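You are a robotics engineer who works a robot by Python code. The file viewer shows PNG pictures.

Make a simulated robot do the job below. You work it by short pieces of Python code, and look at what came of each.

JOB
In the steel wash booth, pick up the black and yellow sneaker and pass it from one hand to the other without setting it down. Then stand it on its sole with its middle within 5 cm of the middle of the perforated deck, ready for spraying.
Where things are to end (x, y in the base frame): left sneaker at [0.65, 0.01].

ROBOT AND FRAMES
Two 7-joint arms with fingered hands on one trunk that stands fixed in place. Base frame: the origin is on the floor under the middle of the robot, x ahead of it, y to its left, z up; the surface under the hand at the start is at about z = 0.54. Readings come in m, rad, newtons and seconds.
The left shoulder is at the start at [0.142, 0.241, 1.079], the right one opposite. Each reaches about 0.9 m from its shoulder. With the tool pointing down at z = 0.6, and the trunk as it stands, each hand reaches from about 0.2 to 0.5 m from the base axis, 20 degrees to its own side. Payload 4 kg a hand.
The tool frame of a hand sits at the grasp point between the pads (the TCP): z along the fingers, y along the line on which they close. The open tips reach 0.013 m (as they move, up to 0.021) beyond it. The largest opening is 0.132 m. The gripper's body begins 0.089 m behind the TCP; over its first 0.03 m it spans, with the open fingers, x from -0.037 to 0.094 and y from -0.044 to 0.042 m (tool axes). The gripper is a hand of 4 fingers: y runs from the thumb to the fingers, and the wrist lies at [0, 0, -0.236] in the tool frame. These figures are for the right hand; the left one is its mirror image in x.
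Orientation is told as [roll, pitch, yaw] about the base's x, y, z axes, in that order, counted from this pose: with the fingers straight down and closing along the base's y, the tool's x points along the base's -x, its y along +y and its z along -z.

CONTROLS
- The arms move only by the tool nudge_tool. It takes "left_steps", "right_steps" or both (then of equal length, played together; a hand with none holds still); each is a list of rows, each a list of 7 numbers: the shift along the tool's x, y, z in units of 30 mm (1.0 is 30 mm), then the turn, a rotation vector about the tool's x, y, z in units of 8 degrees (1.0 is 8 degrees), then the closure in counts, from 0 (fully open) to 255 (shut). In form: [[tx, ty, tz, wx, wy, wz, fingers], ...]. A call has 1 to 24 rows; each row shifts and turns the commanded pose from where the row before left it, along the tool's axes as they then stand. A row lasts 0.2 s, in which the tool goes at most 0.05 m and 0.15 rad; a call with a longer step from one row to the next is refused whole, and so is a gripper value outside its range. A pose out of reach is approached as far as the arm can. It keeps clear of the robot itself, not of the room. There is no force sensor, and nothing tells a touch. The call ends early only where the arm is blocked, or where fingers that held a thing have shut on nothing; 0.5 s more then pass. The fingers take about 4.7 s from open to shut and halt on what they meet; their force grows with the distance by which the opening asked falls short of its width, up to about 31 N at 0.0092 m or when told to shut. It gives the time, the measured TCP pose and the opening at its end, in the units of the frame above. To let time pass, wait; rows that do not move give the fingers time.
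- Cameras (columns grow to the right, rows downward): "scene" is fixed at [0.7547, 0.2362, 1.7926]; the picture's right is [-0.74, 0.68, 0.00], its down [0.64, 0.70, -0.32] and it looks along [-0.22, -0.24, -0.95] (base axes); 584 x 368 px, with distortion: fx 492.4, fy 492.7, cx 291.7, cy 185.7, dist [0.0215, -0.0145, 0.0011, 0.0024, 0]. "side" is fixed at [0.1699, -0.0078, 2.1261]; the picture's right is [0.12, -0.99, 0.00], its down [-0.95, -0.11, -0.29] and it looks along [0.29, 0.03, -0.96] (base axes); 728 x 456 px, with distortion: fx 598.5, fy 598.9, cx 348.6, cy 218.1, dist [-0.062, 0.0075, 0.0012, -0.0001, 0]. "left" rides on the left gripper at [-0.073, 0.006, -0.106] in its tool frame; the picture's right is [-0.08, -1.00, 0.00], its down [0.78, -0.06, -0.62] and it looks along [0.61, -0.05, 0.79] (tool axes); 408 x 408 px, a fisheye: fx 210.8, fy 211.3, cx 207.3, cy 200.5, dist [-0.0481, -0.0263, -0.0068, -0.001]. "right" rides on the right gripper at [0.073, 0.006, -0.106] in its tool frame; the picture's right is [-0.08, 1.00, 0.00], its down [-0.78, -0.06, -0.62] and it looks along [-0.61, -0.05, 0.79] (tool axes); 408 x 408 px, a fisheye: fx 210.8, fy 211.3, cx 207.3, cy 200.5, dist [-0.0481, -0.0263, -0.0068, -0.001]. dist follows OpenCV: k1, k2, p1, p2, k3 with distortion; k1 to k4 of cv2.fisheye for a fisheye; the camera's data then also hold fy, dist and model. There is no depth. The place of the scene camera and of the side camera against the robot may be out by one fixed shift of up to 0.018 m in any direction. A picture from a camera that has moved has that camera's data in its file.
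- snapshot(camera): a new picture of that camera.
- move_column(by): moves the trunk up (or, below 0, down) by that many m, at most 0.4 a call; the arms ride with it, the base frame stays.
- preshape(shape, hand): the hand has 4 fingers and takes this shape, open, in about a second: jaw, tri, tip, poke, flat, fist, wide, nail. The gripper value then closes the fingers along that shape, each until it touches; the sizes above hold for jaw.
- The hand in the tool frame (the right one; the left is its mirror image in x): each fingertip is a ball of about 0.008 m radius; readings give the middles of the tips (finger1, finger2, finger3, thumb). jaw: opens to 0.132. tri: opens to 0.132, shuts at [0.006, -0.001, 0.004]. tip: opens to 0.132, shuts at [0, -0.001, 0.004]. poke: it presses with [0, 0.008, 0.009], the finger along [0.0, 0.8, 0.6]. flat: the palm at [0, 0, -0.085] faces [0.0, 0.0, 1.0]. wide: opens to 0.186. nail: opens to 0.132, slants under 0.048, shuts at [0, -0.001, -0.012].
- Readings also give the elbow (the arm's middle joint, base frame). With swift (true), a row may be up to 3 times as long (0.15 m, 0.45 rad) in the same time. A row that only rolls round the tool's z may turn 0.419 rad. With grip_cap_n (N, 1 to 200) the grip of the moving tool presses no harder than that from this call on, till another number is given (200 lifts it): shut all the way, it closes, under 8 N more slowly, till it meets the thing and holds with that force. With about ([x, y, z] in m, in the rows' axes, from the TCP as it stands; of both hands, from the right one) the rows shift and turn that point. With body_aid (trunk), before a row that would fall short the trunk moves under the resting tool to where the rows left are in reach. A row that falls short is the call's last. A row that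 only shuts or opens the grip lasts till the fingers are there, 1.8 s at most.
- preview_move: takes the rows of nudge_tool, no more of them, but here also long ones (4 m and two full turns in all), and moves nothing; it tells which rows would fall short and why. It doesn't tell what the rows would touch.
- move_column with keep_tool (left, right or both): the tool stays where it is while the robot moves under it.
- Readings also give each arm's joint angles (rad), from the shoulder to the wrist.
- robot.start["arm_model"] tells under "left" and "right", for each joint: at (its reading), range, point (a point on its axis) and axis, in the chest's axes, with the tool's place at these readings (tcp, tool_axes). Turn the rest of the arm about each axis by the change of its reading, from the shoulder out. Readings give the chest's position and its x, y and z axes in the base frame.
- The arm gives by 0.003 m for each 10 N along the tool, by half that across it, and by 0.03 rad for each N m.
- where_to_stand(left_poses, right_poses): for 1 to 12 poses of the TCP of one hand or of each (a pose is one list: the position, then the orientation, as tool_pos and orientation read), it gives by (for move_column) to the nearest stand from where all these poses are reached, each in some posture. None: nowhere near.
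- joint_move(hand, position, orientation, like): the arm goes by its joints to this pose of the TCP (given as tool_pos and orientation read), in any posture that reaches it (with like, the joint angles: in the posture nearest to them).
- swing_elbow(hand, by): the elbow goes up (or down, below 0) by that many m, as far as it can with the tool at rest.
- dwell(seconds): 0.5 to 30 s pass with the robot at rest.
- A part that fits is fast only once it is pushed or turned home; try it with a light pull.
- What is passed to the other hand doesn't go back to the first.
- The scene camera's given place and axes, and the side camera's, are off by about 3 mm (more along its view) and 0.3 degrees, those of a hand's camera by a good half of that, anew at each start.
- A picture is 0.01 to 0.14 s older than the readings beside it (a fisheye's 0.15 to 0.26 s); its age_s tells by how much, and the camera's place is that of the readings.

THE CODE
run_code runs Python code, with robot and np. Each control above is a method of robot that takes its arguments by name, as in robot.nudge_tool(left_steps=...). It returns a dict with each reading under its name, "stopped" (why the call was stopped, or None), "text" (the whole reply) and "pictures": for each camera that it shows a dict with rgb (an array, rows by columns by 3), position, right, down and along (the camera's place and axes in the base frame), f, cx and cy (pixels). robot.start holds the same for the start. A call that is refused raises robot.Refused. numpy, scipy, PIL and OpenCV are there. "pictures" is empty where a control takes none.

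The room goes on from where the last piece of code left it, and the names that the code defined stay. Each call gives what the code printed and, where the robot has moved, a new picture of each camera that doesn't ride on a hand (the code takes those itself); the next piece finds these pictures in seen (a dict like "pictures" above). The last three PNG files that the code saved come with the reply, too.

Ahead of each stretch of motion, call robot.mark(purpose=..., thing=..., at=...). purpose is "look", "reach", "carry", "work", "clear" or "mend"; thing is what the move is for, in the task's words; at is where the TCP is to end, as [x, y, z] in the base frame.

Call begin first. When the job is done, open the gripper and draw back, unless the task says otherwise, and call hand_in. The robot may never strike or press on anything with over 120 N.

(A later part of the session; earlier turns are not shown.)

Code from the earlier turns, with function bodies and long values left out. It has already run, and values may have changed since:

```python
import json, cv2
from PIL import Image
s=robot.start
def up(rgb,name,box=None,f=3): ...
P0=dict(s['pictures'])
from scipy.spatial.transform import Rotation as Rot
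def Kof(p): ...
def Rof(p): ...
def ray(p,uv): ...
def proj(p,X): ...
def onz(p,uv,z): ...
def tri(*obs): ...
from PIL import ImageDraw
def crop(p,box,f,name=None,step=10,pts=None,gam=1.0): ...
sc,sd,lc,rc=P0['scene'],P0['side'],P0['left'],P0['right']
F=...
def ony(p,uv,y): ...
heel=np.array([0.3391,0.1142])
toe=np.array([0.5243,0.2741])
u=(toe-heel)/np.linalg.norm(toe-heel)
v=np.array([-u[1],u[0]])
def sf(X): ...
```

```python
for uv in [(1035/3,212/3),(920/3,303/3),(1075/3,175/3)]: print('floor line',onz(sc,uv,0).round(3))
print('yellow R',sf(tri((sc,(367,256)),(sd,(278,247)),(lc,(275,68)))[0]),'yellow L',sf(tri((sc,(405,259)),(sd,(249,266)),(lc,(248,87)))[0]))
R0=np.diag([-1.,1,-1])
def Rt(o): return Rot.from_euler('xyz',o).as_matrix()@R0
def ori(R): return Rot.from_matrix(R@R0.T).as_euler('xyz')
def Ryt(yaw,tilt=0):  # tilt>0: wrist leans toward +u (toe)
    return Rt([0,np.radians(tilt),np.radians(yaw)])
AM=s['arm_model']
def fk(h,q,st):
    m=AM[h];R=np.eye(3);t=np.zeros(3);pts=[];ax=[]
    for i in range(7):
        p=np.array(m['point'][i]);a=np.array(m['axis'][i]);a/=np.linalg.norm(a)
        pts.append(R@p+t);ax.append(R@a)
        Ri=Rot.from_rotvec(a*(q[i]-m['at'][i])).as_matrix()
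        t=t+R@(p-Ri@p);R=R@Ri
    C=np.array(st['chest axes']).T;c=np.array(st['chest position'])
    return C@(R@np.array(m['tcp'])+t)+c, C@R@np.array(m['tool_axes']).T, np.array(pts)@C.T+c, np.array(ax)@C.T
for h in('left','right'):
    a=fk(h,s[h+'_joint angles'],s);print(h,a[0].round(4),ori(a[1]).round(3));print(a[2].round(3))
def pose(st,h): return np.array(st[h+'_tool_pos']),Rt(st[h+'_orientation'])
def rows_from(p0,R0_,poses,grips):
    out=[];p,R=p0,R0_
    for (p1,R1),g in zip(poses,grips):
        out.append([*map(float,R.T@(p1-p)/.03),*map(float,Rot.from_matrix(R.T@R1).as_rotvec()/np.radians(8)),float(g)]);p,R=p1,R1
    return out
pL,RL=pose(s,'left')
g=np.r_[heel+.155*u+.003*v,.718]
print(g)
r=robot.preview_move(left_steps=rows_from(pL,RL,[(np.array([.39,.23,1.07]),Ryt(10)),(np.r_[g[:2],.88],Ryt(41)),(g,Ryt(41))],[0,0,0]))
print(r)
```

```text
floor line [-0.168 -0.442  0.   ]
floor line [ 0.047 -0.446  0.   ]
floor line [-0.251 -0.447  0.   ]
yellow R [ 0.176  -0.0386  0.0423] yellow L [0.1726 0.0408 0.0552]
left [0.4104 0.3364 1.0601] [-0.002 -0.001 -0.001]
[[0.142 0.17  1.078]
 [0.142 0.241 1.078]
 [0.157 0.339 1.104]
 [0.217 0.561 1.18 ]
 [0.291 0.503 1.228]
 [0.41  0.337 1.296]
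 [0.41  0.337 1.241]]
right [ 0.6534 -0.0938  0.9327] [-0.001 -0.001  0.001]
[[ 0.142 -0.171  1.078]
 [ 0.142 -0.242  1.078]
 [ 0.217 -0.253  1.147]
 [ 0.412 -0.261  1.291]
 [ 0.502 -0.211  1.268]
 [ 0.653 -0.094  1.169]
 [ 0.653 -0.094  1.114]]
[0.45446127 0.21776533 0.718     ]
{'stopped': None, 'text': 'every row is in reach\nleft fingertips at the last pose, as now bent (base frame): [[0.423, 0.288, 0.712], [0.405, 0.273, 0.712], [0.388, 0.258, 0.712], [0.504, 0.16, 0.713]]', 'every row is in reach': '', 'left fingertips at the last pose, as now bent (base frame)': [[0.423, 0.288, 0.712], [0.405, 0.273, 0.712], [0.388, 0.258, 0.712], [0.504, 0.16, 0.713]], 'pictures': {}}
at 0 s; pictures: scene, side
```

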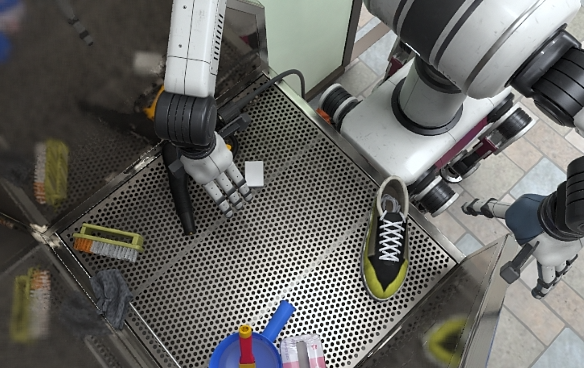

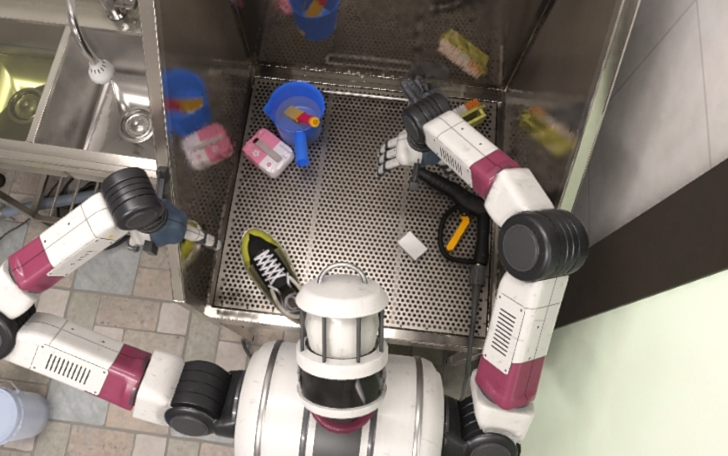

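```python
from scipy.optimize import least_squares
def wall_d(X):
    X=np.atleast_2d(X);n=np.array([-1.24,1])/np.hypot(1.24,1);t=np.array([1,1.24])/np.hypot(1.24,1)
    w=np.c_[X[:,0]-.318,X[:,2]-.908]
    d2=np.where(w@t>0,np.maximum(w@n,0),np.where(w[:,1]>0,np.linalg.norm(w,axis=1),np.maximum(-w[:,0],0)))
    dl=np.hypot(d2,np.maximum(np.abs(X[:,1]-.359)-.014,0));dr=np.hypot(d2,np.maximum(np.abs(X[:,1]+.334)-.014,0))
    return np.minimum(np.minimum(dl,dr),X[:,1]+.44)
def arm_spheres(h,q,st):
    p,R,pts,ax=fk(h,q,st);S=[]
    for a,b,r in[(2,3,.048),(3,4,.045),(4,5,.04)]:
        for t in np.linspace(0,1,7): S.append([*(pts[a]*(1-t)+pts[b]*t),r])
    S.append([*pts[3],.068]);S.append([*pts[5],.056]);S.append([*pts[6],.04])
    return np.array(S)
def hand_pts(h,p,R):
    m=-1 if h=='left' else 1
    c=[[x,y,z] for x in(-.035,.035) for y,z in((.083,.013),(.083,-.03),(.045,-.13))]+[[x,-.085,z] for x in(-.012,.012) for z in(.013,-.03)]+[[m*.094,y,z] for y in(-.012,.024) for z in(-.09,-.13)]
    return np.array(c)@R.T+p
def clr(h,q,st):
    S=arm_spheres(h,q,st);return (wall_d(S[:,:3])-S[:,3]).min()
def jac(h,q,st):
    p,R,pts,ax=fk(h,q,st);return p,R,np.vstack([np.cross(ax,p-pts).T,ax.T])
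def ik(h,q,P,Rg,st):
    q=np.array(q,float);lim=np.array(AM[h]['range'])
    for i in range(60):
        p,R,J=jac(h,q,st);e=np.r_[P-p,Rot.from_matrix(Rg@R.T).as_rotvec()]
        if np.linalg.norm(e)<1e-4:break
        for _ in range(3):
            dq=J.T@np.linalg.solve(J@J.T+1e-5*np.eye(6),e)
            bad=((q<=lim[:,0]+1e-6)&(dq<0))|((q>=lim[:,1]-1e-6)&(dq>0))
            if not bad.any():break
            J[:,bad]=0
        dq*=min(1,.15/np.abs(dq).max());q=np.clip(q+dq,lim[:,0],lim[:,1])
    return q,np.linalg.norm(e)
def family(h,q,P,Rg,st,n=8,d=.25):
    out=[q]
    for sg in(1,-1):
        qq=q.copy();prev=np.linalg.svd(jac(h,q,st)[2])[2][-1]*sg
        for i in range(n):
            nv=np.linalg.svd(jac(h,qq,st)[2])[2][-1];nv*=np.sign(nv@prev);prev=nv
            q2,e=ik(h,np.clip(qq+d*nv,*np.array(AM[h]['range']).T),P,Rg,st)
            if e>1e-3 or np.linalg.norm(q2-qq)<.03:break
            qq=q2; out=out+[qq] if sg>0 else [qq]+out
    for qq in out: print('  ','*' if qq is q else ' ',qq.round(2),fk(h,qq,st)[2][3].round(3),round(clr(h,qq,st),3))
np.set_printoptions(suppress=True,linewidth=160)
q=np.array(s['left_joint angles'])
for nm,P,Rg in[('in',np.array([.39,.23,1.07]),Ryt(10)),('above',np.r_[g[:2],.88],Ryt(41)),('grasp',g,Ryt(41)),('hand',np.array([.57,.05,.81]),Ryt(30))]:
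    q,e=ik('left',q,P,Rg,s);print('L',nm,e,wall_d(hand_pts('left',P,Rg)).min());family('left',q,P,Rg,s,6)
q=np.array(s['right_joint angles'])
for nm,P,Rg in[('hand',np.array([.496,.008,.82]),Ryt(30,-25)),('place',np.array([.595,-.005,.728]),Ryt(15,-25))]:
    q,e=ik('right',q,P,Rg,s);print('R',nm,e);family('right',q,P,Rg,s,6)
```

```text
L in 1.5695702583439782e-05 0.03489375621477997
   * [ 2.97  1.    1.24  2.26  2.33  1.68 -0.19] [0.258 0.514 1.252] 0.157
     [ 2.82  1.02  1.42  2.26  2.3   1.74 -0.13] [0.276 0.518 1.233] 0.157
     [ 2.66  1.03  1.59  2.26  2.28  1.8  -0.07] [0.294 0.519 1.214] 0.157
     [ 2.51  1.02  1.77  2.26  2.26  1.87 -0.01] [0.311 0.517 1.194] 0.148
     [2.36 0.99 1.94 2.26 2.25 1.94 0.05] [0.329 0.513 1.174] 0.13
     [2.23 0.96 2.1  2.26 2.24 2.01 0.1 ] [0.347 0.507 1.155] 0.111
L above 6.444584663201372e-05 0.04163170838665432
     [2.95 0.63 0.5  2.33 2.03 0.88 0.24] [0.315 0.43  1.308] 0.067
     [2.87 0.73 0.62 2.33 1.95 1.   0.31] [0.321 0.458 1.277] 0.058
     [2.76 0.83 0.76 2.33 1.88 1.12 0.36] [0.326 0.479 1.245] 0.048
   * [2.63 0.9  0.91 2.33 1.83 1.24 0.4 ] [0.331 0.495 1.213] 0.038
     [2.5  0.96 1.07 2.33 1.78 1.34 0.42] [0.336 0.506 1.182] 0.029
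     [2.35 0.99 1.24 2.33 1.75 1.44 0.44] [0.34  0.512 1.154] 0.021
     [2.2  1.01 1.42 2.33 1.71 1.52 0.45] [0.343 0.516 1.127] 0.015
     [2.04 1.02 1.59 2.33 1.69 1.61 0.47] [0.347 0.517 1.1  ] 0.008
     [1.89 1.01 1.76 2.33 1.66 1.7  0.47] [0.35  0.515 1.074] -0.0
     [1.74 0.99 1.93 2.33 1.63 1.79 0.48] [0.353 0.511 1.046] -0.009
L grasp 3.0726013668317805e-07 0.04163170838665432
     [1.41 0.98 1.74 2.26 1.18 1.54 0.4 ] [0.33  0.51  0.975] -0.04
     [1.56 0.99 1.57 2.26 1.21 1.46 0.44] [0.34  0.511 1.   ] -0.04
     [1.71 0.98 1.39 2.26 1.24 1.38 0.47] [0.35  0.51  1.025] -0.04
     [1.86 0.96 1.22 2.26 1.27 1.29 0.5 ] [0.36  0.506 1.052] -0.04
     [2.01 0.92 1.05 2.26 1.3  1.19 0.53] [0.371 0.498 1.079] -0.04
     [2.14 0.86 0.89 2.26 1.33 1.08 0.56] [0.381 0.486 1.109] -0.039
   * [2.27 0.78 0.73 2.26 1.36 0.96 0.59] [0.393 0.469 1.14 ] -0.038
     [2.37 0.68 0.59 2.26 1.39 0.83 0.62] [0.403 0.444 1.172] -0.032
     [2.46 0.56 0.46 2.26 1.42 0.68 0.66] [0.413 0.413 1.203] -0.019
     [2.52 0.43 0.35 2.26 1.45 0.53 0.7 ] [0.421 0.374 1.23 ] 0.0
     [2.57 0.28 0.25 2.26 1.48 0.37 0.73] [0.426 0.33  1.251] 0.024
     [2.6  0.13 0.15 2.26 1.5  0.2  0.78] [0.428 0.282 1.265] 0.054
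     [2.62 0.02 0.09 2.26 1.47 0.08 0.86] [0.428 0.243 1.27 ] 0.071
L hand 5.3766529739783994e-05 0.20561989148589155
     [ 2.68 -0.14  0.44  1.75  2.73  0.62 -0.31] [0.409 0.181 1.287] 0.167
     [ 2.64 -0.06  0.52  1.75  2.56  0.67 -0.18] [0.419 0.204 1.28 ] 0.141
     [ 2.6   0.01  0.6   1.75  2.39  0.73 -0.05] [0.429 0.229 1.268] 0.114
     [2.54 0.1  0.69 1.75 2.23 0.81 0.05] [0.439 0.254 1.252] 0.084
     [2.46 0.17 0.8  1.75 2.09 0.9  0.14] [0.448 0.279 1.231] 0.053
     [2.37 0.25 0.92 1.75 1.96 1.01 0.2 ] [0.456 0.302 1.204] 0.022
   * [2.27 0.31 1.06 1.75 1.84 1.13 0.25] [0.463 0.321 1.174] -0.009
     [2.16 0.36 1.2  1.75 1.73 1.25 0.28] [0.467 0.336 1.141] -0.036
     [2.04 0.4  1.35 1.75 1.64 1.37 0.29] [0.469 0.346 1.106] -0.061
     [1.92 0.41 1.5  1.75 1.54 1.5  0.29] [0.468 0.351 1.071] -0.068
     [1.8  0.41 1.65 1.75 1.45 1.62 0.28] [0.465 0.35  1.035] -0.068
     [1.67 0.39 1.8  1.75 1.35 1.74 0.26] [0.46  0.345 1.   ] -0.068
     [1.56 0.36 1.95 1.75 1.25 1.86 0.23] [0.453 0.335 0.966] -0.058
R hand 6.924037180111746e-07
     [ 2.04  0.4   1.32  2.26 -2.07 -1.27 -0.12] [ 0.469 -0.347  1.105] -0.062
     [ 2.18  0.35  1.19  2.26 -2.04 -1.14 -0.04] [ 0.466 -0.334  1.148] -0.033
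     [ 2.32  0.29  1.07  2.26 -2.02 -1.01  0.03] [ 0.459 -0.315  1.19 ] -0.001
     [ 2.45  0.22  0.96  2.26 -2.01 -0.87  0.11] [ 0.447 -0.291  1.229] 0.037
     [ 2.56  0.13  0.86  2.26 -2.01 -0.72  0.21] [ 0.431 -0.262  1.263] 0.079
     [ 2.67  0.03  0.77  2.26 -2.04 -0.58  0.32] [ 0.412 -0.229  1.291] 0.122
   * [ 2.76 -0.07  0.7   2.26 -2.11 -0.46  0.46] [ 0.392 -0.198  1.311] 0.158
     [ 2.82 -0.16  0.64  2.26 -2.21 -0.37  0.61] [ 0.373 -0.17   1.323] 0.167
     [ 2.87 -0.22  0.61  2.26 -2.34 -0.3   0.79] [ 0.358 -0.149  1.33 ] 0.173
     [ 2.91 -0.27  0.58  2.26 -2.49 -0.25  0.97] [ 0.347 -0.133  1.333] 0.178
     [ 2.94 -0.32  0.56  2.26 -2.65 -0.23  1.15] [ 0.337 -0.12   1.334] 0.182
     [ 2.96 -0.35  0.54  2.26 -2.81 -0.21  1.34] [ 0.33  -0.109  1.335] 0.186
     [ 2.96 -0.36  0.54  2.26 -2.86 -0.2   1.4 ] [ 0.327 -0.106  1.335] 0.187
R place 2.1121356435290855e-05
     [ 1.83  0.36  1.28  1.89 -2.23 -1.22 -0.12] [ 0.47  -0.334  1.033] -0.068
     [ 1.95  0.31  1.14  1.89 -2.17 -1.11 -0.03] [ 0.477 -0.321  1.071] -0.068
     [ 2.08  0.25  1.    1.89 -2.13 -0.99  0.06] [ 0.479 -0.302  1.109] -0.05
     [ 2.19  0.17  0.87  1.89 -2.09 -0.86  0.16] [ 0.478 -0.276  1.144] -0.019
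     [ 2.29  0.07  0.75  1.89 -2.06 -0.73  0.26] [ 0.472 -0.246  1.175] 0.02
     [ 2.37 -0.03  0.63  1.89 -2.05 -0.6   0.37] [ 0.462 -0.212  1.201] 0.061
   * [ 2.45 -0.14  0.53  1.89 -2.07 -0.48  0.5 ] [ 0.449 -0.177  1.22 ] 0.103
     [ 2.5  -0.25  0.45  1.89 -2.13 -0.37  0.65] [ 0.434 -0.145  1.232] 0.14
     [ 2.54 -0.33  0.39  1.89 -2.24 -0.29  0.83] [ 0.422 -0.12   1.238] 0.168
     [ 2.57 -0.39  0.35  1.89 -2.37 -0.23  1.01] [ 0.412 -0.102  1.24 ] 0.189
     [ 2.57 -0.4   0.34  1.89 -2.4  -0.23  1.05] [ 0.41  -0.099  1.24 ] 0.191
at 0 s; pictures: none, as the robot has not moved
```

```python
import time
t=time.time()
# how the reach changes with trunk height
for ang in (0,35,60):
    for Ld in (.88,.92,.96,1.0,1.04,1.08,1.12):
        a=np.radians(ang);d=np.array([np.sin(a),0,np.cos(a)]);d=d+np.array([0,.35,0]);d/=np.linalg.norm(d)
        P=np.array([.142,.241,1.079])+Ld*d
        y=np.cross(d,[1,0,0]);y/=np.linalg.norm(y);Rg=np.c_[np.cross(y,d),y,d]
        r=robot.where_to_stand(left_poses=[[*map(float,P),*map(float,ori(Rg))]])
        print(ang,Ld,r['text'][:120].replace('\n',' | '))
        if time.time()-t>40:break
print(time.time()-t)
q=np.array(s['left_joint angles'])
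for nm,P,Rg in[('in',np.array([.39,.23,1.07]),Ryt(10)),('above',np.array([.45,.15,.83]),Ryt(41))]:
    q,e=ik('left',q,P,Rg,s);print('L',nm,e,wall_d(hand_pts('left',P,Rg)).min());family('left',q,P,Rg,s,8)
```

```text
0 0.88 by: 0.2
0 0.92 by: 0.2
0 0.96 by: 0.2
0 1.0 by: 0.2
0 1.04 by: 0.2
0 1.08 by: None
0 1.12 by: None
35 0.88 by: 0.2
35 0.92 by: 0.2
35 0.96 by: None
35 1.0 by: None
35 1.04 by: None
35 1.08 by: None
35 1.12 by: None
60 0.88 by: None
60 0.92 by: None
60 0.96 by: None
60 1.0 by: None
60 1.04 by: None
60 1.08 by: None
60 1.12 by: None
0.8657276630401611
L in 1.5695702583439782e-05 0.03489375621477997
   * [ 2.97  1.    1.24  2.26  2.33  1.68 -0.19] [0.258 0.514 1.252] 0.157
     [ 2.82  1.02  1.42  2.26  2.3   1.74 -0.13] [0.276 0.518 1.233] 0.157
     [ 2.66  1.03  1.59  2.26  2.28  1.8  -0.07] [0.294 0.519 1.214] 0.157
     [ 2.51  1.02  1.77  2.26  2.26  1.87 -0.01] [0.311 0.517 1.194] 0.148
     [2.36 0.99 1.94 2.26 2.25 1.94 0.05] [0.329 0.513 1.174] 0.13
     [2.23 0.96 2.1  2.26 2.24 2.01 0.1 ] [0.347 0.507 1.155] 0.111
L above 7.1993716456889415e-06 0.10939703882684217
     [ 2.97 -0.03  0.31  2.32  2.7   0.33 -0.16] [0.343 0.223 1.357] 0.139
     [ 2.96  0.01  0.33  2.32  2.6   0.35 -0.06] [0.346 0.233 1.355] 0.139
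     [2.93 0.07 0.36 2.32 2.43 0.39 0.09] [0.352 0.253 1.351] 0.139
     [2.9  0.14 0.41 2.32 2.27 0.45 0.24] [0.359 0.277 1.343] 0.13
     [2.86 0.23 0.47 2.32 2.11 0.53 0.37] [0.367 0.306 1.331] 0.117
     [2.8  0.33 0.55 2.32 1.98 0.65 0.48] [0.375 0.338 1.312] 0.1
     [2.72 0.44 0.65 2.32 1.88 0.78 0.55] [0.384 0.371 1.286] 0.077
     [2.63 0.54 0.76 2.32 1.8  0.91 0.6 ] [0.391 0.4   1.255] 0.053
   * [2.51 0.63 0.9  2.32 1.73 1.05 0.63] [0.397 0.423 1.221] 0.032
     [2.38 0.7  1.04 2.32 1.67 1.18 0.65] [0.401 0.441 1.185] 0.014
     [2.25 0.75 1.19 2.32 1.63 1.3  0.66] [0.403 0.454 1.15 ] -0.003
     [2.1  0.78 1.35 2.32 1.59 1.42 0.67] [0.404 0.461 1.115] -0.019
     [1.95 0.8  1.51 2.32 1.55 1.53 0.67] [0.404 0.465 1.081] -0.034
     [1.8  0.79 1.67 2.32 1.51 1.64 0.66] [0.402 0.464 1.047] -0.045
     [1.66 0.77 1.83 2.32 1.47 1.75 0.65] [0.4   0.46  1.012] -0.045
     [1.51 0.74 1.99 2.32 1.42 1.87 0.64] [0.396 0.451 0.978] -0.045
     [1.38 0.68 2.14 2.32 1.37 1.99 0.61] [0.39  0.437 0.943] -0.045
at 0 s; pictures: scene, side
```

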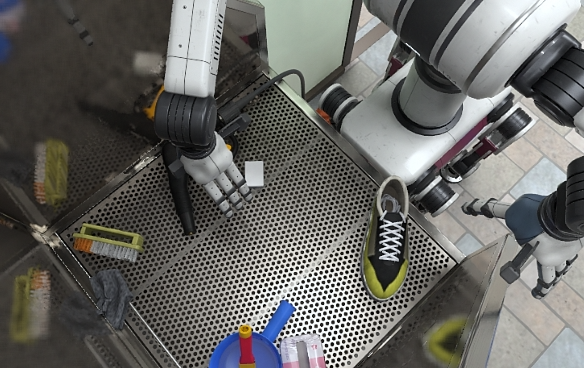

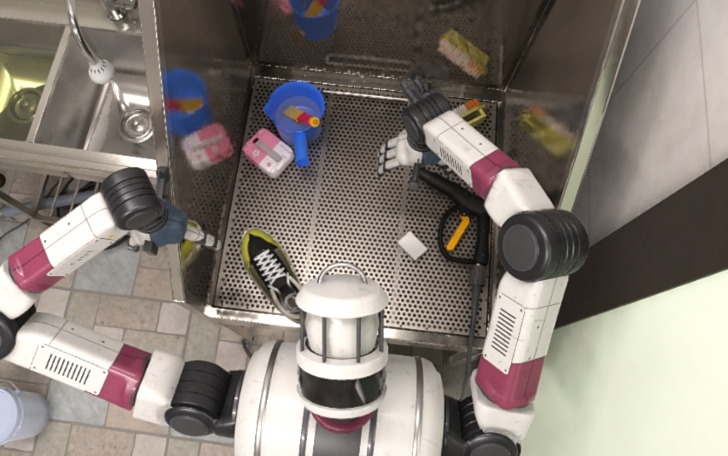

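```python
from scipy.interpolate import CubicSpline, PchipInterpolator
from scipy.spatial.transform import Slerp
def path(wps,n,ease=.6):
    P=np.array([w[0] for w in wps]);Rs=Rot.from_matrix([w[1] for w in wps])
    d=np.linalg.norm(np.diff(P,axis=0),axis=1)+.1*np.array([(Rs[i].inv()*Rs[i+1]).magnitude() for i in range(len(P)-1)])+1e-6
    t=np.r_[0,np.cumsum(d)];t/=t[-1];cs=PchipInterpolator(t,P);sl=Slerp(t,Rs)
    x=np.arange(1,n+1)/n;x=np.clip((1-ease)*x+ease*(3*x**2-2*x**3),0,1)
    return [(cs(a),sl(a).as_matrix()) for a in x]
def sim(h,q,poses,st,show=True):
    q=np.array(q,float)
    for P,Rg in poses:
        q,e=ik(h,q,P,Rg,st)
        if show: print(P.round(3),q.round(2),fk(h,q,st)[2][3].round(3),'arm',round(clr(h,q,st),3),'hand',wall_d(hand_pts(h,P,Rg)).min().round(3),'' if e<1e-3 else 'ERR')
    return q
def stepmax(rows):
    a=np.array(rows);return (np.linalg.norm(a[:,:3],axis=1).max()*.03).round(3),(np.linalg.norm(a[:,3:6],axis=1).max()*np.radians(8)).round(3)
path1=path([(pL,RL),(np.array([.372,.305,1.066]),Ryt(2)),(np.array([.368,.235,1.06]),Ryt(10)),(np.array([.41,.175,.98]),Ryt(25))],9)
q1=sim('left',s['left_joint angles'],path1,s)
rows1=rows_from(pL,RL,path1,[0]*9);print(stepmax(rows1));print(robot.preview_move(left_steps=rows1)['text'])
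pre=np.r_[g[:2]-[0,.005],.81]
qp,e=ik('left',[2.85,.1,.15,2.33,1.7,.2,.6],pre,Ryt(41),s);family('left',qp,pre,Ryt(41),s,3,.15)
for a in np.linspace(0,1,11):
    qq=q1*(1-a)+qp*a;p,R,pts,_=fk('left',qq,s);print(p.round(3),np.degrees(ori(R)).round(0),pts[3].round(3),round(clr('left',qq,s),3),wall_d(hand_pts('left',p,R)).min().round(3))
```

```text
[0.393 0.327 1.063] [ 2.97  1.28  1.23  2.23  2.2   1.9  -0.55] [0.215 0.562 1.18 ] arm 0.114 hand 0.023 
[0.374 0.311 1.066] [ 2.97  1.27  1.28  2.29  2.26  1.89 -0.46] [0.216 0.56  1.184] arm 0.133 hand 0.031 
[0.37  0.285 1.065] [ 2.97  1.2   1.28  2.31  2.3   1.82 -0.34] [0.226 0.551 1.202] arm 0.142 hand 0.028 
[0.368 0.251 1.062] [ 2.96  1.1   1.28  2.33  2.33  1.73 -0.21] [0.243 0.534 1.228] arm 0.156 hand 0.032 
[0.369 0.225 1.056] [ 2.96  1.02  1.28  2.35  2.34  1.65 -0.09] [0.256 0.519 1.247] arm 0.166 hand 0.045 
[0.376 0.204 1.04 ] [2.93 0.95 1.25 2.36 2.31 1.56 0.02] [0.272 0.504 1.258] arm 0.167 hand 0.056 
[0.388 0.189 1.018] [2.88 0.9  1.21 2.36 2.25 1.48 0.11] [0.289 0.491 1.264] arm 0.156 hand 0.066 
[0.401 0.179 0.996] [2.84 0.85 1.17 2.36 2.19 1.41 0.17] [0.304 0.481 1.264] arm 0.139 hand 0.075 
[0.41  0.175 0.98 ] [2.8  0.83 1.14 2.36 2.15 1.37 0.21] [0.315 0.475 1.262] arm 0.127 hand 0.08 
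(np.float64(0.034), np.float64(0.074))
every row is in reach
left fingertips at the last pose, as now bent (base frame): [[0.399, 0.252, 0.974], [0.378, 0.242, 0.974], [0.358, 0.232, 0.974], [0.442, 0.106, 0.976]]
     [2.9  0.17 0.19 2.34 2.28 0.33 0.04] [0.36  0.294 1.339] 0.076
     [2.89 0.22 0.22 2.34 2.18 0.37 0.13] [0.361 0.308 1.335] 0.076
     [2.88 0.27 0.25 2.34 2.09 0.42 0.21] [0.362 0.325 1.329] 0.071
   * [2.86 0.33 0.29 2.34 2.   0.48 0.28] [0.363 0.345 1.321] 0.064
     [2.83 0.4  0.34 2.34 1.92 0.55 0.34] [0.364 0.366 1.31 ] 0.056
     [2.8  0.47 0.39 2.34 1.85 0.63 0.39] [0.364 0.388 1.297] 0.048
     [2.77 0.55 0.45 2.34 1.8  0.72 0.42] [0.364 0.409 1.28 ] 0.04
[0.41  0.175 0.98 ] [-0.  0. 25.] [0.315 0.475 1.262] 0.127 0.08
[0.414 0.167 0.96 ] [ 0.  1. 26.] [0.322 0.463 1.27 ] 0.118 0.088
[0.417 0.161 0.94 ] [ 0.  2. 27.] [0.329 0.451 1.277] 0.11 0.093
[0.421 0.159 0.92 ] [ 0.  3. 29.] [0.335 0.438 1.284] 0.103 0.096
[0.425 0.159 0.901] [ 0.  3. 31.] [0.341 0.426 1.29 ] 0.096 0.096
[0.429 0.161 0.882] [ 1.  4. 32.] [0.346 0.413 1.296] 0.09 0.094
[0.433 0.167 0.864] [ 1.  3. 34.] [0.351 0.399 1.302] 0.085 0.089
[0.437 0.175 0.848] [ 1.  3. 36.] [0.355 0.386 1.307] 0.081 0.082
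[0.443 0.185 0.833] [ 1.  2. 38.] [0.358 0.372 1.312] 0.075 0.072
[0.448 0.198 0.82 ] [ 0.  1. 39.] [0.361 0.359 1.317] 0.07 0.06
[0.454 0.213 0.81 ] [-0.  0. 41.] [0.363 0.345 1.321] 0.064 0.047
at 0 s; pictures: scene, side
```

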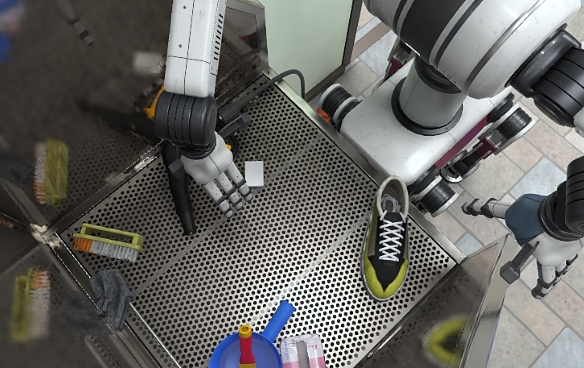

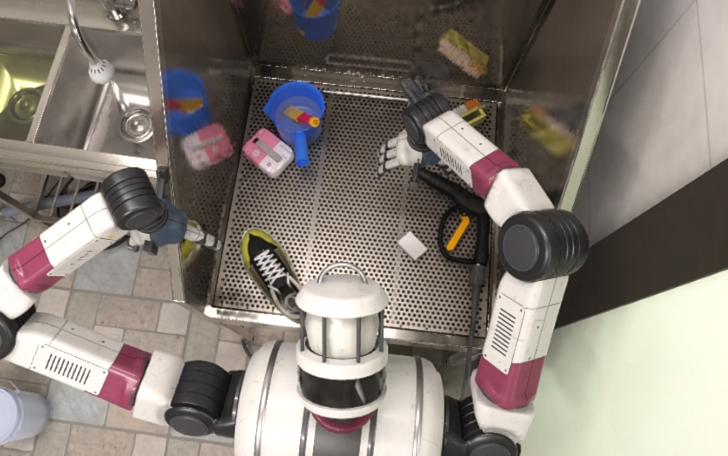

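```python
path1=path([(pL,RL),(np.array([.372,.305,1.068]),Ryt(2)),(np.array([.369,.237,1.06]),Ryt(10)),(np.array([.405,.195,.975]),Ryt(25))],9)
print([wall_d(hand_pts('left',*a)).min().round(3) for a in path1])
q1=sim('left',s['left_joint angles'],path1,s,False)
robot.mark(purpose='reach',thing='black and yellow sneaker',at=[float(x) for x in g])
st=robot.nudge_tool(left_steps=rows_from(pL,RL,path1,[0]*9))
print(st['text']);print('pred',q1.round(2),fk('left',q1,s)[2][3].round(3))
l1=robot.snapshot(camera='left')['pictures']['left'];up(l1['rgb'],'a.png',f=2)
```

```text
[np.float64(0.023), np.float64(0.032), np.float64(0.028), np.float64(0.032), np.float64(0.041), np.float64(0.047), np.float64(0.053), np.float64(0.058), np.float64(0.06)]
time: 2.3
left_tool_pos: [0.4057, 0.1937, 0.9746]
left_orientation: [-0.004, 0.0, 0.434]
left_width: 0.1319
left_shape: jaw
left_fingertips: [[-0.0234, 0.0737, 0.0052], [0.0001, 0.0738, 0.0053], [0.0232, 0.0744, 0.0049], [0.0003, -0.0758, 0.005]]
left_joint angles: [2.564, 0.948, 1.391, 2.395, 2.059, 1.538, 0.269]
left_elbow: [0.3272, 0.5044, 1.2056]
right_tool_pos: [0.6538, -0.0932, 0.9341]
right_orientation: [-0.001, -0.003, 0.001]
right_width: 0.132
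right_shape: jaw
right_fingertips: [[0.023, 0.0742, 0.005], [0.0, 0.0741, 0.0048], [-0.0225, 0.0738, 0.0053], [-0.0004, -0.0756, 0.0033]]
right_joint angles: [2.677, 0.108, 0.611, 1.421, -0.576, -1.096, -0.908]
right_elbow: [0.4124, -0.2621, 1.2938]
left joints allow a turn about the tool's z of: [3.316, -2.793]
trunk travel left (down, up): [-0.097, 0.255]
chest position: [0.1227, -0.0004, 1.0855]
chest axes: [[0.9337, 0.0, -0.358], [0.0, 1.0, 0.0001], [0.358, -0.0001, 0.9337]]
pred [2.8  0.91 1.13 2.39 2.12 1.41 0.19] [0.302 0.494 1.248]
at 2 s; pictures: scene, side, a.png
```

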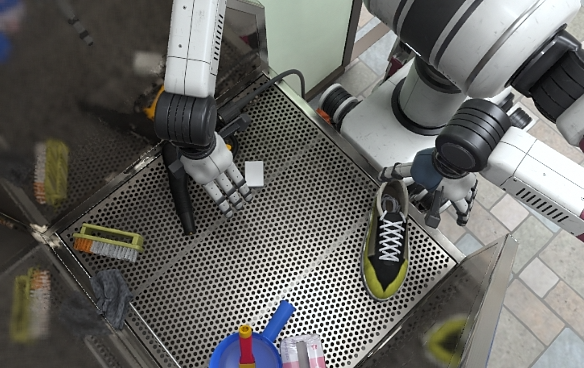

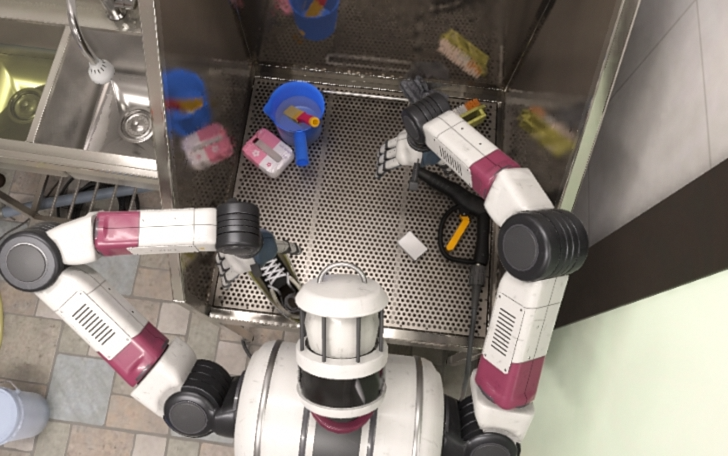

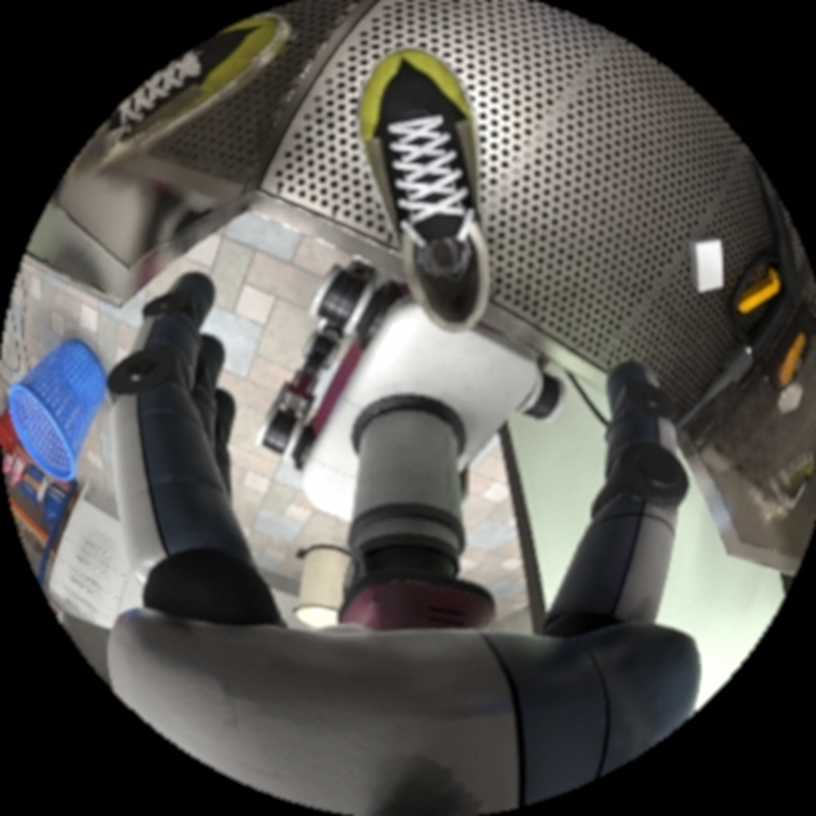

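```python
def fam(h,q,P,Rg,st,n=30,d=.12):
    q,e=ik(h,q,P,Rg,st)
    if e>1e-3:return []
    out=[q]
    for sg in(1,-1):
        qq=q.copy();prev=np.linalg.svd(jac(h,q,st)[2])[2][-1]*sg
        for i in range(n):
            nv=np.linalg.svd(jac(h,qq,st)[2])[2][-1];nv*=np.sign(nv@prev);prev=nv
            q2,e=ik(h,np.clip(qq+d*nv,*np.array(AM[h]['range']).T),P,Rg,st)
            if e>1e-3 or np.linalg.norm(q2-qq)<.03:break
            qq=q2; out=out+[qq] if sg>0 else [qq]+out
    return out
lim=np.array(AM['left']['range']);mid=lim.mean(1);rng=lim[:,1]-lim[:,0]
cost=lambda q:(((q-mid)/rng)**2).sum()
def natural(h,q,P,Rg,st):
    f=fam(h,q,P,Rg,st,14,.15)
    if not f:return None
    b=min(f,key=cost);return b.round(2),fk(h,b,st)[2][3].round(3),'nat',round(clr(h,b,st),3),'worst',round(min(clr(h,a,st) for a in f),3)
print('now',natural('left',st['left_joint angles'],*pose(st,'left'),st))
for by,th in((.1,0),(.15,0),(.18,0),(.21,0),(.18,6)):
    a=np.radians(th);S2={'chest position':[.343*np.sin(a),0,1.0855+by],'chest axes':[[np.cos(a),0,-np.sin(a)],[0,1,0],[np.sin(a),0,np.cos(a)]]}
    print(by,th)
    ql=[1.8,.6,.9,1.4,1.7,1,.3];qr=[1.8,.2,.9,1.2,-2,-1,.1]
    print('  grasp',*natural('left',ql,g,Ryt(41),S2))
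    print('  Lhand',*(natural('left',ql,np.array([.54,.07,.81]),Ryt(35),S2) or [None]))
    print('  Rhand',*(natural('right',qr,np.array([.47,.021,.82]),Ryt(35,-30),S2) or [None]))
    print('  Rpre',*(natural('right',qr,np.array([.43,-.008,.906]),Ryt(35,-30),S2) or [None]))
    print('  place',*(natural('right',qr,np.array([.595,-.005,.728]),Ryt(15,-30),S2) or [None]))
crop(l1,(160,10,265,175),7,'a.png',gam=.8);crop(l1,(20,0,160,100),8,'b.png',gam=.6)
```

```text
now (array([2.56, 0.95, 1.39, 2.39, 2.06, 1.54, 0.27]), array([0.326, 0.503, 1.205]), 'nat', np.float64(0.104), 'worst', np.float64(0.014))
0.1 0
  grasp [1.54 0.61 0.9  1.65 1.47 0.89 0.23] [0.314 0.419 1.157] nat -0.005 worst -0.024
  Lhand [1.58 0.24 1.11 1.29 1.72 1.13 0.05] [0.36  0.298 1.176] nat 0.075 worst 0.018
  Rhand [ 1.65  0.29  0.99  1.9  -2.31 -0.82 -0.18] [ 0.356 -0.316  1.194] nat 0.056 worst 0.008
  Rpre [ 1.83  0.43  1.05  2.17 -2.18 -0.92 -0.18] [ 0.336 -0.36   1.255] nat 0.012 worst -0.022
  place [ 1.55  0.02  0.72  1.29 -2.1  -0.56 -0.02] [ 0.363 -0.229  1.157] nat 0.084 worst 0.004
0.15 0
  grasp [1.43 0.56 0.89 1.53 1.44 0.82 0.21] [0.318 0.403 1.174] nat 0.003 worst -0.014
  Lhand [1.44 0.23 1.18 1.2  1.6  1.13 0.03] [0.356 0.293 1.18 ] nat 0.079 worst 0.045
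  Rhand [ 1.48  0.3   1.02  1.81 -2.42 -0.83 -0.21] [ 0.353 -0.318  1.191] nat 0.054 worst 0.019
  Rpre [ 1.73  0.4   0.99  2.12 -2.33 -0.9  -0.11] [ 0.345 -0.351  1.271] nat 0.021 worst -0.021
  place [ 1.44 -0.03  0.68  1.14 -2.13 -0.51 -0.01] [ 0.356 -0.213  1.166] nat 0.102 worst 0.037
0.18 0
  grasp [1.36 0.52 0.89 1.45 1.44 0.78 0.19] [0.319 0.392 1.183] nat 0.008 worst -0.007
  Lhand [1.38 0.21 1.17 1.13 1.59 1.1  0.  ] [0.354 0.284 1.191] nat 0.087 worst 0.063
  Rhand [ 1.43  0.28  1.    1.75 -2.48 -0.8  -0.19] [ 0.351 -0.311  1.201] nat 0.061 worst 0.023
  Rpre [ 1.6   0.42  1.04  2.08 -2.41 -0.94 -0.16] [ 0.344 -0.358  1.258] nat 0.014 worst -0.02
  place [ 1.36 -0.06  0.65  1.03 -2.13 -0.46 -0.03] [ 0.349 -0.202  1.169] nat 0.115 worst 0.059
0.21 0
  grasp [1.29 0.49 0.89 1.35 1.44 0.74 0.16] [0.317 0.38  1.191] nat 0.014 worst 0.001
  Lhand [ 1.32  0.17  1.16  1.05  1.57  1.06 -0.03] [0.35  0.273 1.2  ] nat 0.097 worst 0.081
  Rhand [ 1.37  0.26  0.98  1.68 -2.53 -0.77 -0.18] [ 0.348 -0.304  1.21 ] nat 0.068 worst 0.029
  Rpre [ 1.53  0.4   1.01  2.03 -2.48 -0.92 -0.13] [ 0.345 -0.352  1.268] nat 0.02 worst -0.018
  place [ 1.3  -0.14  0.52  0.89 -2.04 -0.37 -0.02] [ 0.338 -0.179  1.178] nat 0.141 worst 0.084
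0.18 6
  grasp [1.48 0.57 0.86 1.59 1.31 0.77 0.34] [0.347 0.408 1.186] nat -0.002 worst -0.018
  Lhand [1.51 0.27 1.15 1.33 1.52 1.08 0.14] [0.387 0.306 1.196] nat 0.065 worst 0.029
  Rhand [ 1.5   0.3   1.02  1.87 -2.55 -0.9  -0.12] [ 0.383 -0.319  1.19 ] nat 0.053 worst 0.015
  Rpre [ 1.67  0.43  1.05  2.19 -2.47 -1.04 -0.08] [ 0.379 -0.36   1.247] nat 0.012 worst -0.022
  place [ 1.45  0.03  0.78  1.22 -2.35 -0.61  0.08] [ 0.386 -0.232  1.164] nat 0.072 worst 0.024
at 2 s; pictures: a.png, b.png
```

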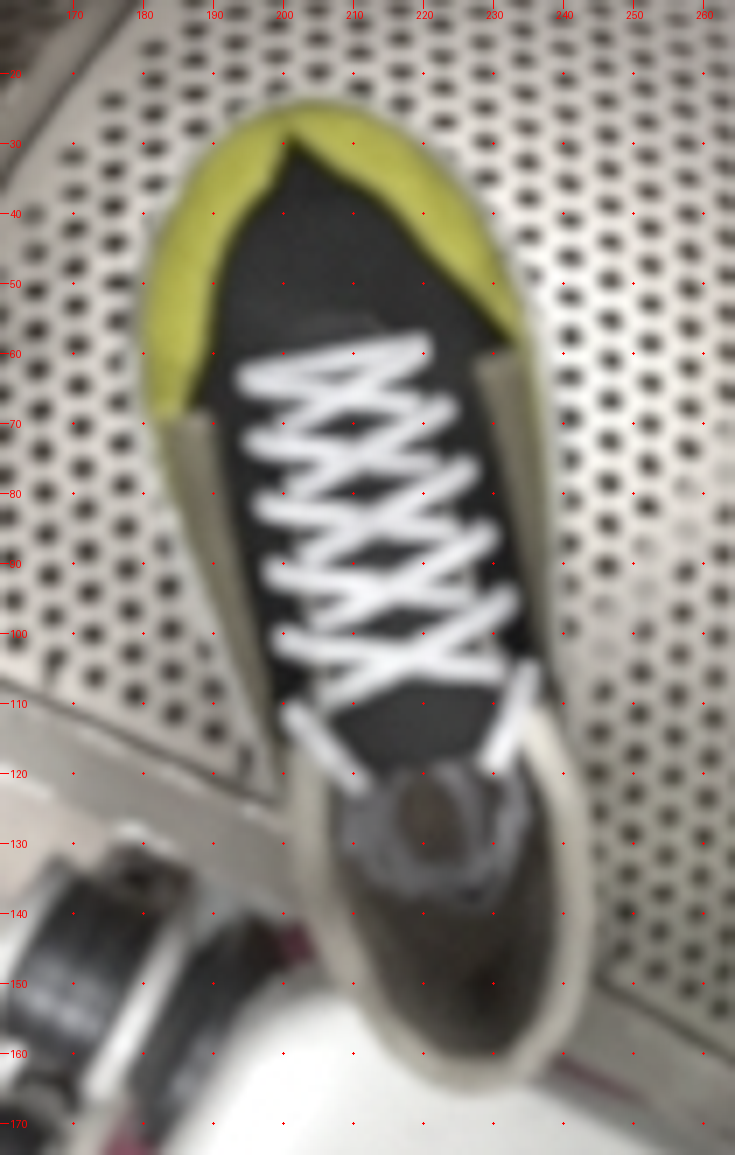

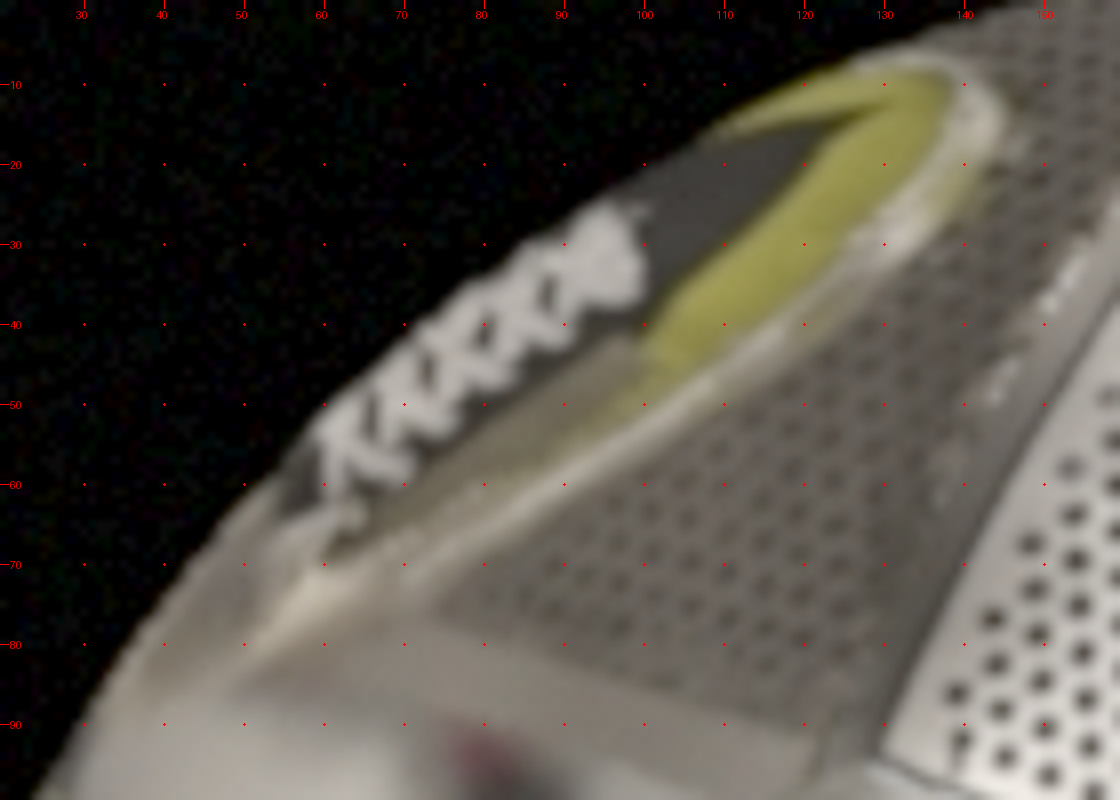

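```python
F1={'vtip':(201,28.5),'lace0_L':(194.5,64),'lace0_R':(220,58.5),'lace5_L':(201,111),'lace5_R':(235,105.5),'panel_L':(189.5,68),'panel_R':(227.5,61),'tongue':(220,119)}
PT={}
for k,uv in F1.items():
    a,b,c=F[k];X,e=tri((sc,a),(sd,b),(lc,c),(l1,uv));PT[k]=X;print(k,X,e,sf(X),'hand only',sf(tri((lc,c),(l1,uv))[0]))
print('heel',sf(tri((lc,(305.5,148)),(l1,(228,165)))[0]))
print('deck corner',tri((lc,(204,117.5)),(l1,(129.5,93.5))),tri((sc,(458,263)),(sd,(213,305.5)),(l1,(129.5,93.5))))
def stance(by,th):
    a=np.radians(th);return {'chest position':[.343*np.sin(a),0,1.0855+by],'chest axes':[[np.cos(a),0,-np.sin(a)],[0,1,0],[np.sin(a),0,np.cos(a)]]}
for P,Rg in[([.55,-.03,.95],Ryt(10,-15)),([.54,-.02,.95],Ryt(12,-25)),([.58,-.05,.95],Ryt(8,-10))]:
    q=sim('right',st['right_joint angles'],path([pose(st,'right'),(np.array(P),Rg)],6),st,False)
    print(P,q.round(2))
    for by,th in((0,21),(.02,10),(.03,0),(.1,10),(.1,0),(.2,0)):
        n=natural('right',q,np.array(P),Rg,stance(by,th));print('  ',by,th,*n)
```

```text
vtip [0.5245 0.2734 0.7323] [0.001, 0.0028, 0.0009, 0.0021] [ 0.2444 -0.0007  0.0443] hand only [ 0.2438 -0.0019  0.0385]
lace0_L [0.4593 0.2484 0.7505] [0.0011, 0.0034, 0.0007, 0.0029] [0.1787 0.023  0.0625] hand only [0.1774 0.0214 0.0503]
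lace0_R [0.4857 0.2178 0.7534] [0.0012, 0.0021, 0.0003, 0.0015] [ 0.1787 -0.0174  0.0654] hand only [ 0.1789 -0.018   0.0645]
lace5_L [0.398  0.2019 0.7746] [0.0028, 0.0026, 0.0009, 0.0029] [0.1019 0.0279 0.0866] hand only [0.1004 0.0266 0.0784]
lace5_R [0.432  0.1627 0.7769] [0.0028, 0.0014, 0.0011, 0.0017] [ 0.102  -0.024   0.0889] hand only [ 0.1019 -0.0249  0.0848]
panel_L [0.4481 0.2507 0.7493] [0.0026, 0.0034, 0.0014, 0.0031] [0.1717 0.0321 0.0613] hand only [0.172  0.0305 0.0527]
panel_R [0.4878 0.2058 0.7478] [0.001, 0.0024, 0.0002, 0.0019] [ 0.1724 -0.0278  0.0598] hand only [ 0.173  -0.0289  0.0591]
tongue [0.3992 0.169  0.7699] [0.0017, 0.0016, 0.0012, 0.0032] [0.0813 0.0022 0.0819] hand only [0.0823 0.0016 0.0823]
heel [0.0073 0.0017 0.0947]
deck corner (array([0.3502, 0.3383, 0.6768]), [0.0016, 0.0016]) (array([0.3475, 0.3425, 0.6766]), [0.0041, 0.0025, 0.0056])
[0.55, -0.03, 0.95] [ 2.96  0.09  0.74  1.98 -0.85 -0.72 -0.53]
   0 21 [ 2.68  0.32  1.06  1.98 -1.24 -1.05 -0.28] [ 0.398 -0.322  1.294] nat 0.05 worst -0.064
   0.02 10 [ 2.44  0.24  0.94  1.78 -1.19 -0.97 -0.45] [ 0.352 -0.298  1.305] nat 0.074 worst -0.016
   0.03 0 [ 2.2   0.16  0.87  1.55 -1.09 -0.95 -0.64] [ 0.309 -0.273  1.3  ] nat 0.099 worst 0.024
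   0.1 10 [ 2.3   0.2   0.88  1.81 -1.37 -0.86 -0.31] [ 0.379 -0.287  1.346] nat 0.085 worst 0.02
   0.1 0 [ 2.11  0.11  0.78  1.57 -1.17 -0.81 -0.56] [ 0.326 -0.259  1.342] nat 0.113 worst 0.044
   0.2 0 [ 1.91  0.07  0.73  1.51 -1.37 -0.71 -0.43] [ 0.352 -0.246  1.378] nat 0.126 worst 0.049
[0.54, -0.02, 0.95] [ 2.96  0.14  0.83  2.14 -1.29 -0.68 -0.12]
   0 21 [ 2.69  0.33  1.1   2.14 -1.51 -1.02 -0.04] [ 0.395 -0.326  1.296] nat 0.046 worst -0.068
   0.02 10 [ 2.41  0.29  1.02  1.96 -1.53 -0.96 -0.17] [ 0.353 -0.316  1.297] nat 0.056 worst -0.032
   0.03 0 [ 2.26  0.18  0.85  1.75 -1.37 -0.79 -0.36] [ 0.297 -0.279  1.317] nat 0.093 worst 0.012
   0.1 10 [ 2.27  0.25  0.94  1.97 -1.76 -0.89 -0.  ] [ 0.382 -0.302  1.336] nat 0.07 worst 0.007
   0.1 0 [ 2.13  0.15  0.81  1.76 -1.57 -0.73 -0.2 ] [ 0.322 -0.271  1.348] nat 0.101 worst 0.027
   0.2 0 [ 1.85  0.16  0.83  1.69 -1.89 -0.76 -0.05] [ 0.354 -0.274  1.362] nat 0.098 worst 0.032
[0.58, -0.05, 0.95] [ 2.92  0.08  0.65  1.83 -0.66 -0.8  -0.75]
   0 21 [ 2.68  0.31  0.98  1.83 -1.08 -1.08 -0.47] [ 0.4   -0.32   1.292] nat 0.052 worst -0.051
   0.02 10 [ 2.41  0.21  0.88  1.61 -1.02 -1.03 -0.64] [ 0.359 -0.291  1.297] nat 0.081 worst -0.01
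   0.03 0 [ 2.15  0.12  0.82  1.34 -0.92 -1.04 -0.83] [ 0.319 -0.261  1.285] nat 0.111 worst 0.03
   0.1 10 [ 2.27  0.2   0.85  1.64 -1.18 -0.92 -0.53] [ 0.385 -0.289  1.335] nat 0.083 worst 0.023
   0.1 0 [ 2.05  0.1   0.75  1.36 -0.98 -0.91 -0.78] [ 0.335 -0.253  1.325] nat 0.119 worst 0.055
   0.2 0 [ 1.88  0.04  0.67  1.31 -1.06 -0.76 -0.73] [ 0.354 -0.236  1.369] nat 0.136 worst 0.062
at 2 s; pictures: none, as the robot has not moved
```

```python
pR,RR=pose(st,'right')
wait=(np.array([.55,-.03,.95]),Ryt(10,-20))
pth=path([(pR,RR),wait],6)
rows=rows_from(pR,RR,pth,[0]*6);print(stepmax(rows))
qm=sim('right',st['right_joint angles'],pth,st,False)
pv=robot.preview_move(right_steps=rows)['text'];print(pv)
if pv.startswith('every row'):
    robot.mark(purpose='reach',thing='black and yellow sneaker (handover place)',at=[.55,-.03,.95])
    st=robot.nudge_tool(right_steps=rows);print(st['text'])
    print('minnorm',qm.round(2),'natural',*natural('right',st['right_joint angles'],*pose(st,'right'),st))
# deck height from the pitch of the holes
def pitch(p,z,box,res=.001):
    xs=np.arange(box[0],box[1],res);ys=np.arange(box[2],box[3],res);X,Y=np.meshgrid(xs,ys,indexing='ij')
    uv=proj(p,np.c_[X.ravel(),Y.ravel(),np.full(X.size,z)]).astype(np.float32).reshape(*X.shape,2)
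    im=cv2.remap(cv2.cvtColor(p['rgb'],cv2.COLOR_RGB2GRAY).astype(np.float32),uv[...,0],uv[...,1],cv2.INTER_CUBIC)
    im=im/ (cv2.GaussianBlur(im,(0,0),10)+1)-1;im*=np.outer(np.hanning(len(xs)),np.hanning(len(ys)))
    from scipy.optimize import minimize
    Fq=np.abs(np.fft.fft2(im,(1024,1024)));f=np.fft.fftfreq(1024,res);FX,FY=np.meshgrid(f,f,indexing='ij');Fq[np.hypot(FX,FY)<50]=0;out=[]
    for i in range(3):
        a,b=np.unravel_index(Fq.argmax(),Fq.shape);k=np.array([f[a],f[b]])
        k=minimize(lambda k:-abs(np.exp(-2j*np.pi*k[0]*xs)@im@np.exp(-2j*np.pi*k[1]*ys)),k,method='Nelder-Mead').x
        out.append((round(np.degrees(np.arctan2(k[1],k[0])+.2)%180-11.46,1),round(np.hypot(*k),2)))
        for sg in(1,-1):Fq[np.hypot(FX-sg*k[0],FY-sg*k[1])<25]=0
    return np.array(sorted(out)).tolist()
for nm,p,b in(('sc',sc,(.56,.75,-.08,.1)),('sd',sd,(.56,.75,.0,.13)),('l1',l1,(.45,.58,.02,.15)),('rc',rc,(.57,.72,-.08,.08)),('lc',lc,(.52,.62,.1,.22))):print(nm,p['position'][2],pitch(p,.688,b))
```

```text
(np.float64(0.026), np.float64(0.082))
every row is in reach
right fingertips at the last pose, as now bent (base frame): [[0.518, 0.039, 0.937], [0.539, 0.043, 0.945], [0.56, 0.047, 0.953], [0.564, -0.104, 0.946]]
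time: 4.2
left_tool_pos: [0.4068, 0.1929, 0.9723]
left_orientation: [-0.004, 0.005, 0.436]
left_width: 0.1319
left_shape: jaw
left_fingertips: [[-0.0234, 0.0737, 0.0052], [0.0001, 0.0738, 0.0053], [0.0232, 0.0744, 0.0049], [0.0003, -0.0758, 0.005]]
left_joint angles: [2.566, 0.948, 1.393, 2.393, 2.063, 1.539, 0.269]
left_elbow: [0.33, 0.5025, 1.2036]
right_tool_pos: [0.5508, -0.0299, 0.9485]
right_orientation: [0.002, -0.346, 0.173]
right_width: 0.132
right_shape: jaw
right_fingertips: [[0.023, 0.0742, 0.005], [0.0, 0.0741, 0.0048], [-0.0225, 0.0738, 0.0053], [-0.0004, -0.0756, 0.0033]]
right_joint angles: [2.965, 0.129, 0.775, 2.054, -1.061, -0.693, -0.328]
right_elbow: [0.3404, -0.268, 1.3626]
right joints allow a turn about the tool's z of: [3.316, -2.793]
trunk travel left (down, up): [-0.097, 0.255]
chest position: [0.124, -0.0006, 1.0858]
chest axes: [[0.9327, 0.0, -0.3608], [0.0, 1.0, 0.0], [0.3608, 0.0, 0.9327]]
minnorm [ 2.96  0.13  0.77  2.05 -1.06 -0.69 -0.33] natural [ 2.65  0.35  1.11  2.05 -1.4  -1.07 -0.15] [ 0.403 -0.334  1.284] nat 0.038 worst -0.066
sc 1.7926 [[-0.1, 92.12], [59.9, 92.04], [119.9, 92.04]]
sd 2.1261 [[0.0, 91.91], [60.1, 91.91], [120.1, 91.97]]
l1 1.0805 [[0.4, 95.01], [60.2, 95.21], [120.2, 94.74]]
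rc 1.0402 [[-0.0, 94.81], [59.9, 94.8], [120.0, 94.64]]
lc 1.1663 [[0.0, 94.48], [59.8, 94.09], [120.0, 93.86]]
at 4 s; pictures: scene, side
```

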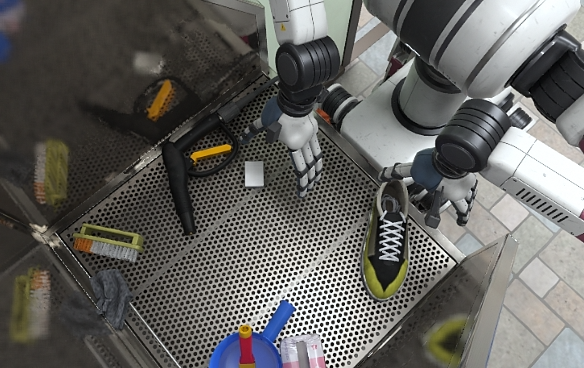

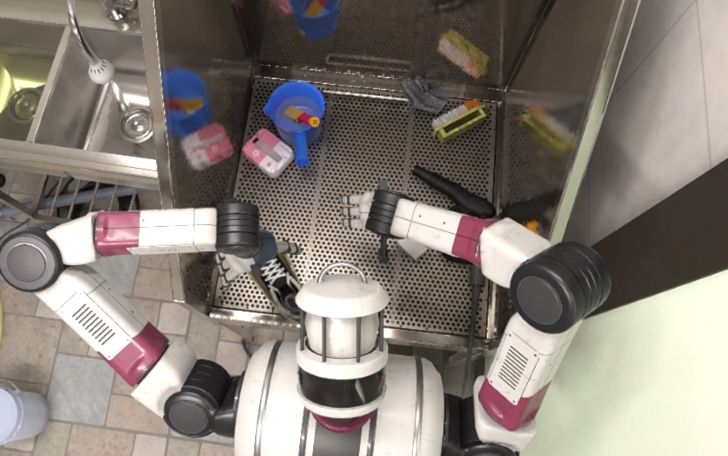

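```python
ZD=.672
robot.mark(purpose='reach',thing='black and yellow sneaker',at=[.451,.214,.708])
st=robot.move_column(by=.19,keep_tool='both');print(st['text'])
for h in('left','right'):print(h,clr(h,st[h+'_joint angles'],st),fk(h,st[h+'_joint angles'],st)[0].round(4))
r1=robot.snapshot(camera='right')['pictures']['right'];up(r1['rgb'],'a.png',f=2)
```

```text
time: 8.1
left_tool_pos: [0.4061, 0.1939, 0.974]
left_orientation: [-0.004, 0.003, 0.436]
left_width: 0.1319
left_shape: jaw
left_fingertips: [[-0.0234, 0.0737, 0.0052], [0.0001, 0.0738, 0.0053], [0.0232, 0.0744, 0.0049], [0.0003, -0.0758, 0.005]]
left_joint angles: [1.899, 0.789, 0.986, 2.171, 1.564, 1.154, 0.18]
left_elbow: [0.3026, 0.4663, 1.3366]
right_tool_pos: [0.5508, -0.0295, 0.9486]
right_orientation: [0.002, -0.346, 0.173]
right_width: 0.132
right_shape: jaw
right_fingertips: [[0.023, 0.0742, 0.005], [0.0, 0.0741, 0.0048], [-0.0225, 0.0738, 0.0053], [-0.0004, -0.0756, 0.0033]]
right_joint angles: [2.176, -0.192, 0.408, 1.733, -1.288, -0.302, -0.175]
right_elbow: [0.3492, -0.1634, 1.4358]
trunk travel left (down, up): [-0.287, 0.065]
chest position: [0.0333, 0.001, 1.272]
chest axes: [[1.0, 0.0, -0.0089], [0.0, 1.0, 0.0], [0.0089, 0.0, 1.0]]
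left 0.1324505538219812 [0.4066 0.1947 0.9727]
right 0.17147251570164712 [ 0.5514 -0.0291  0.948 ]
at 8 s; pictures: scene, side, a.png
```

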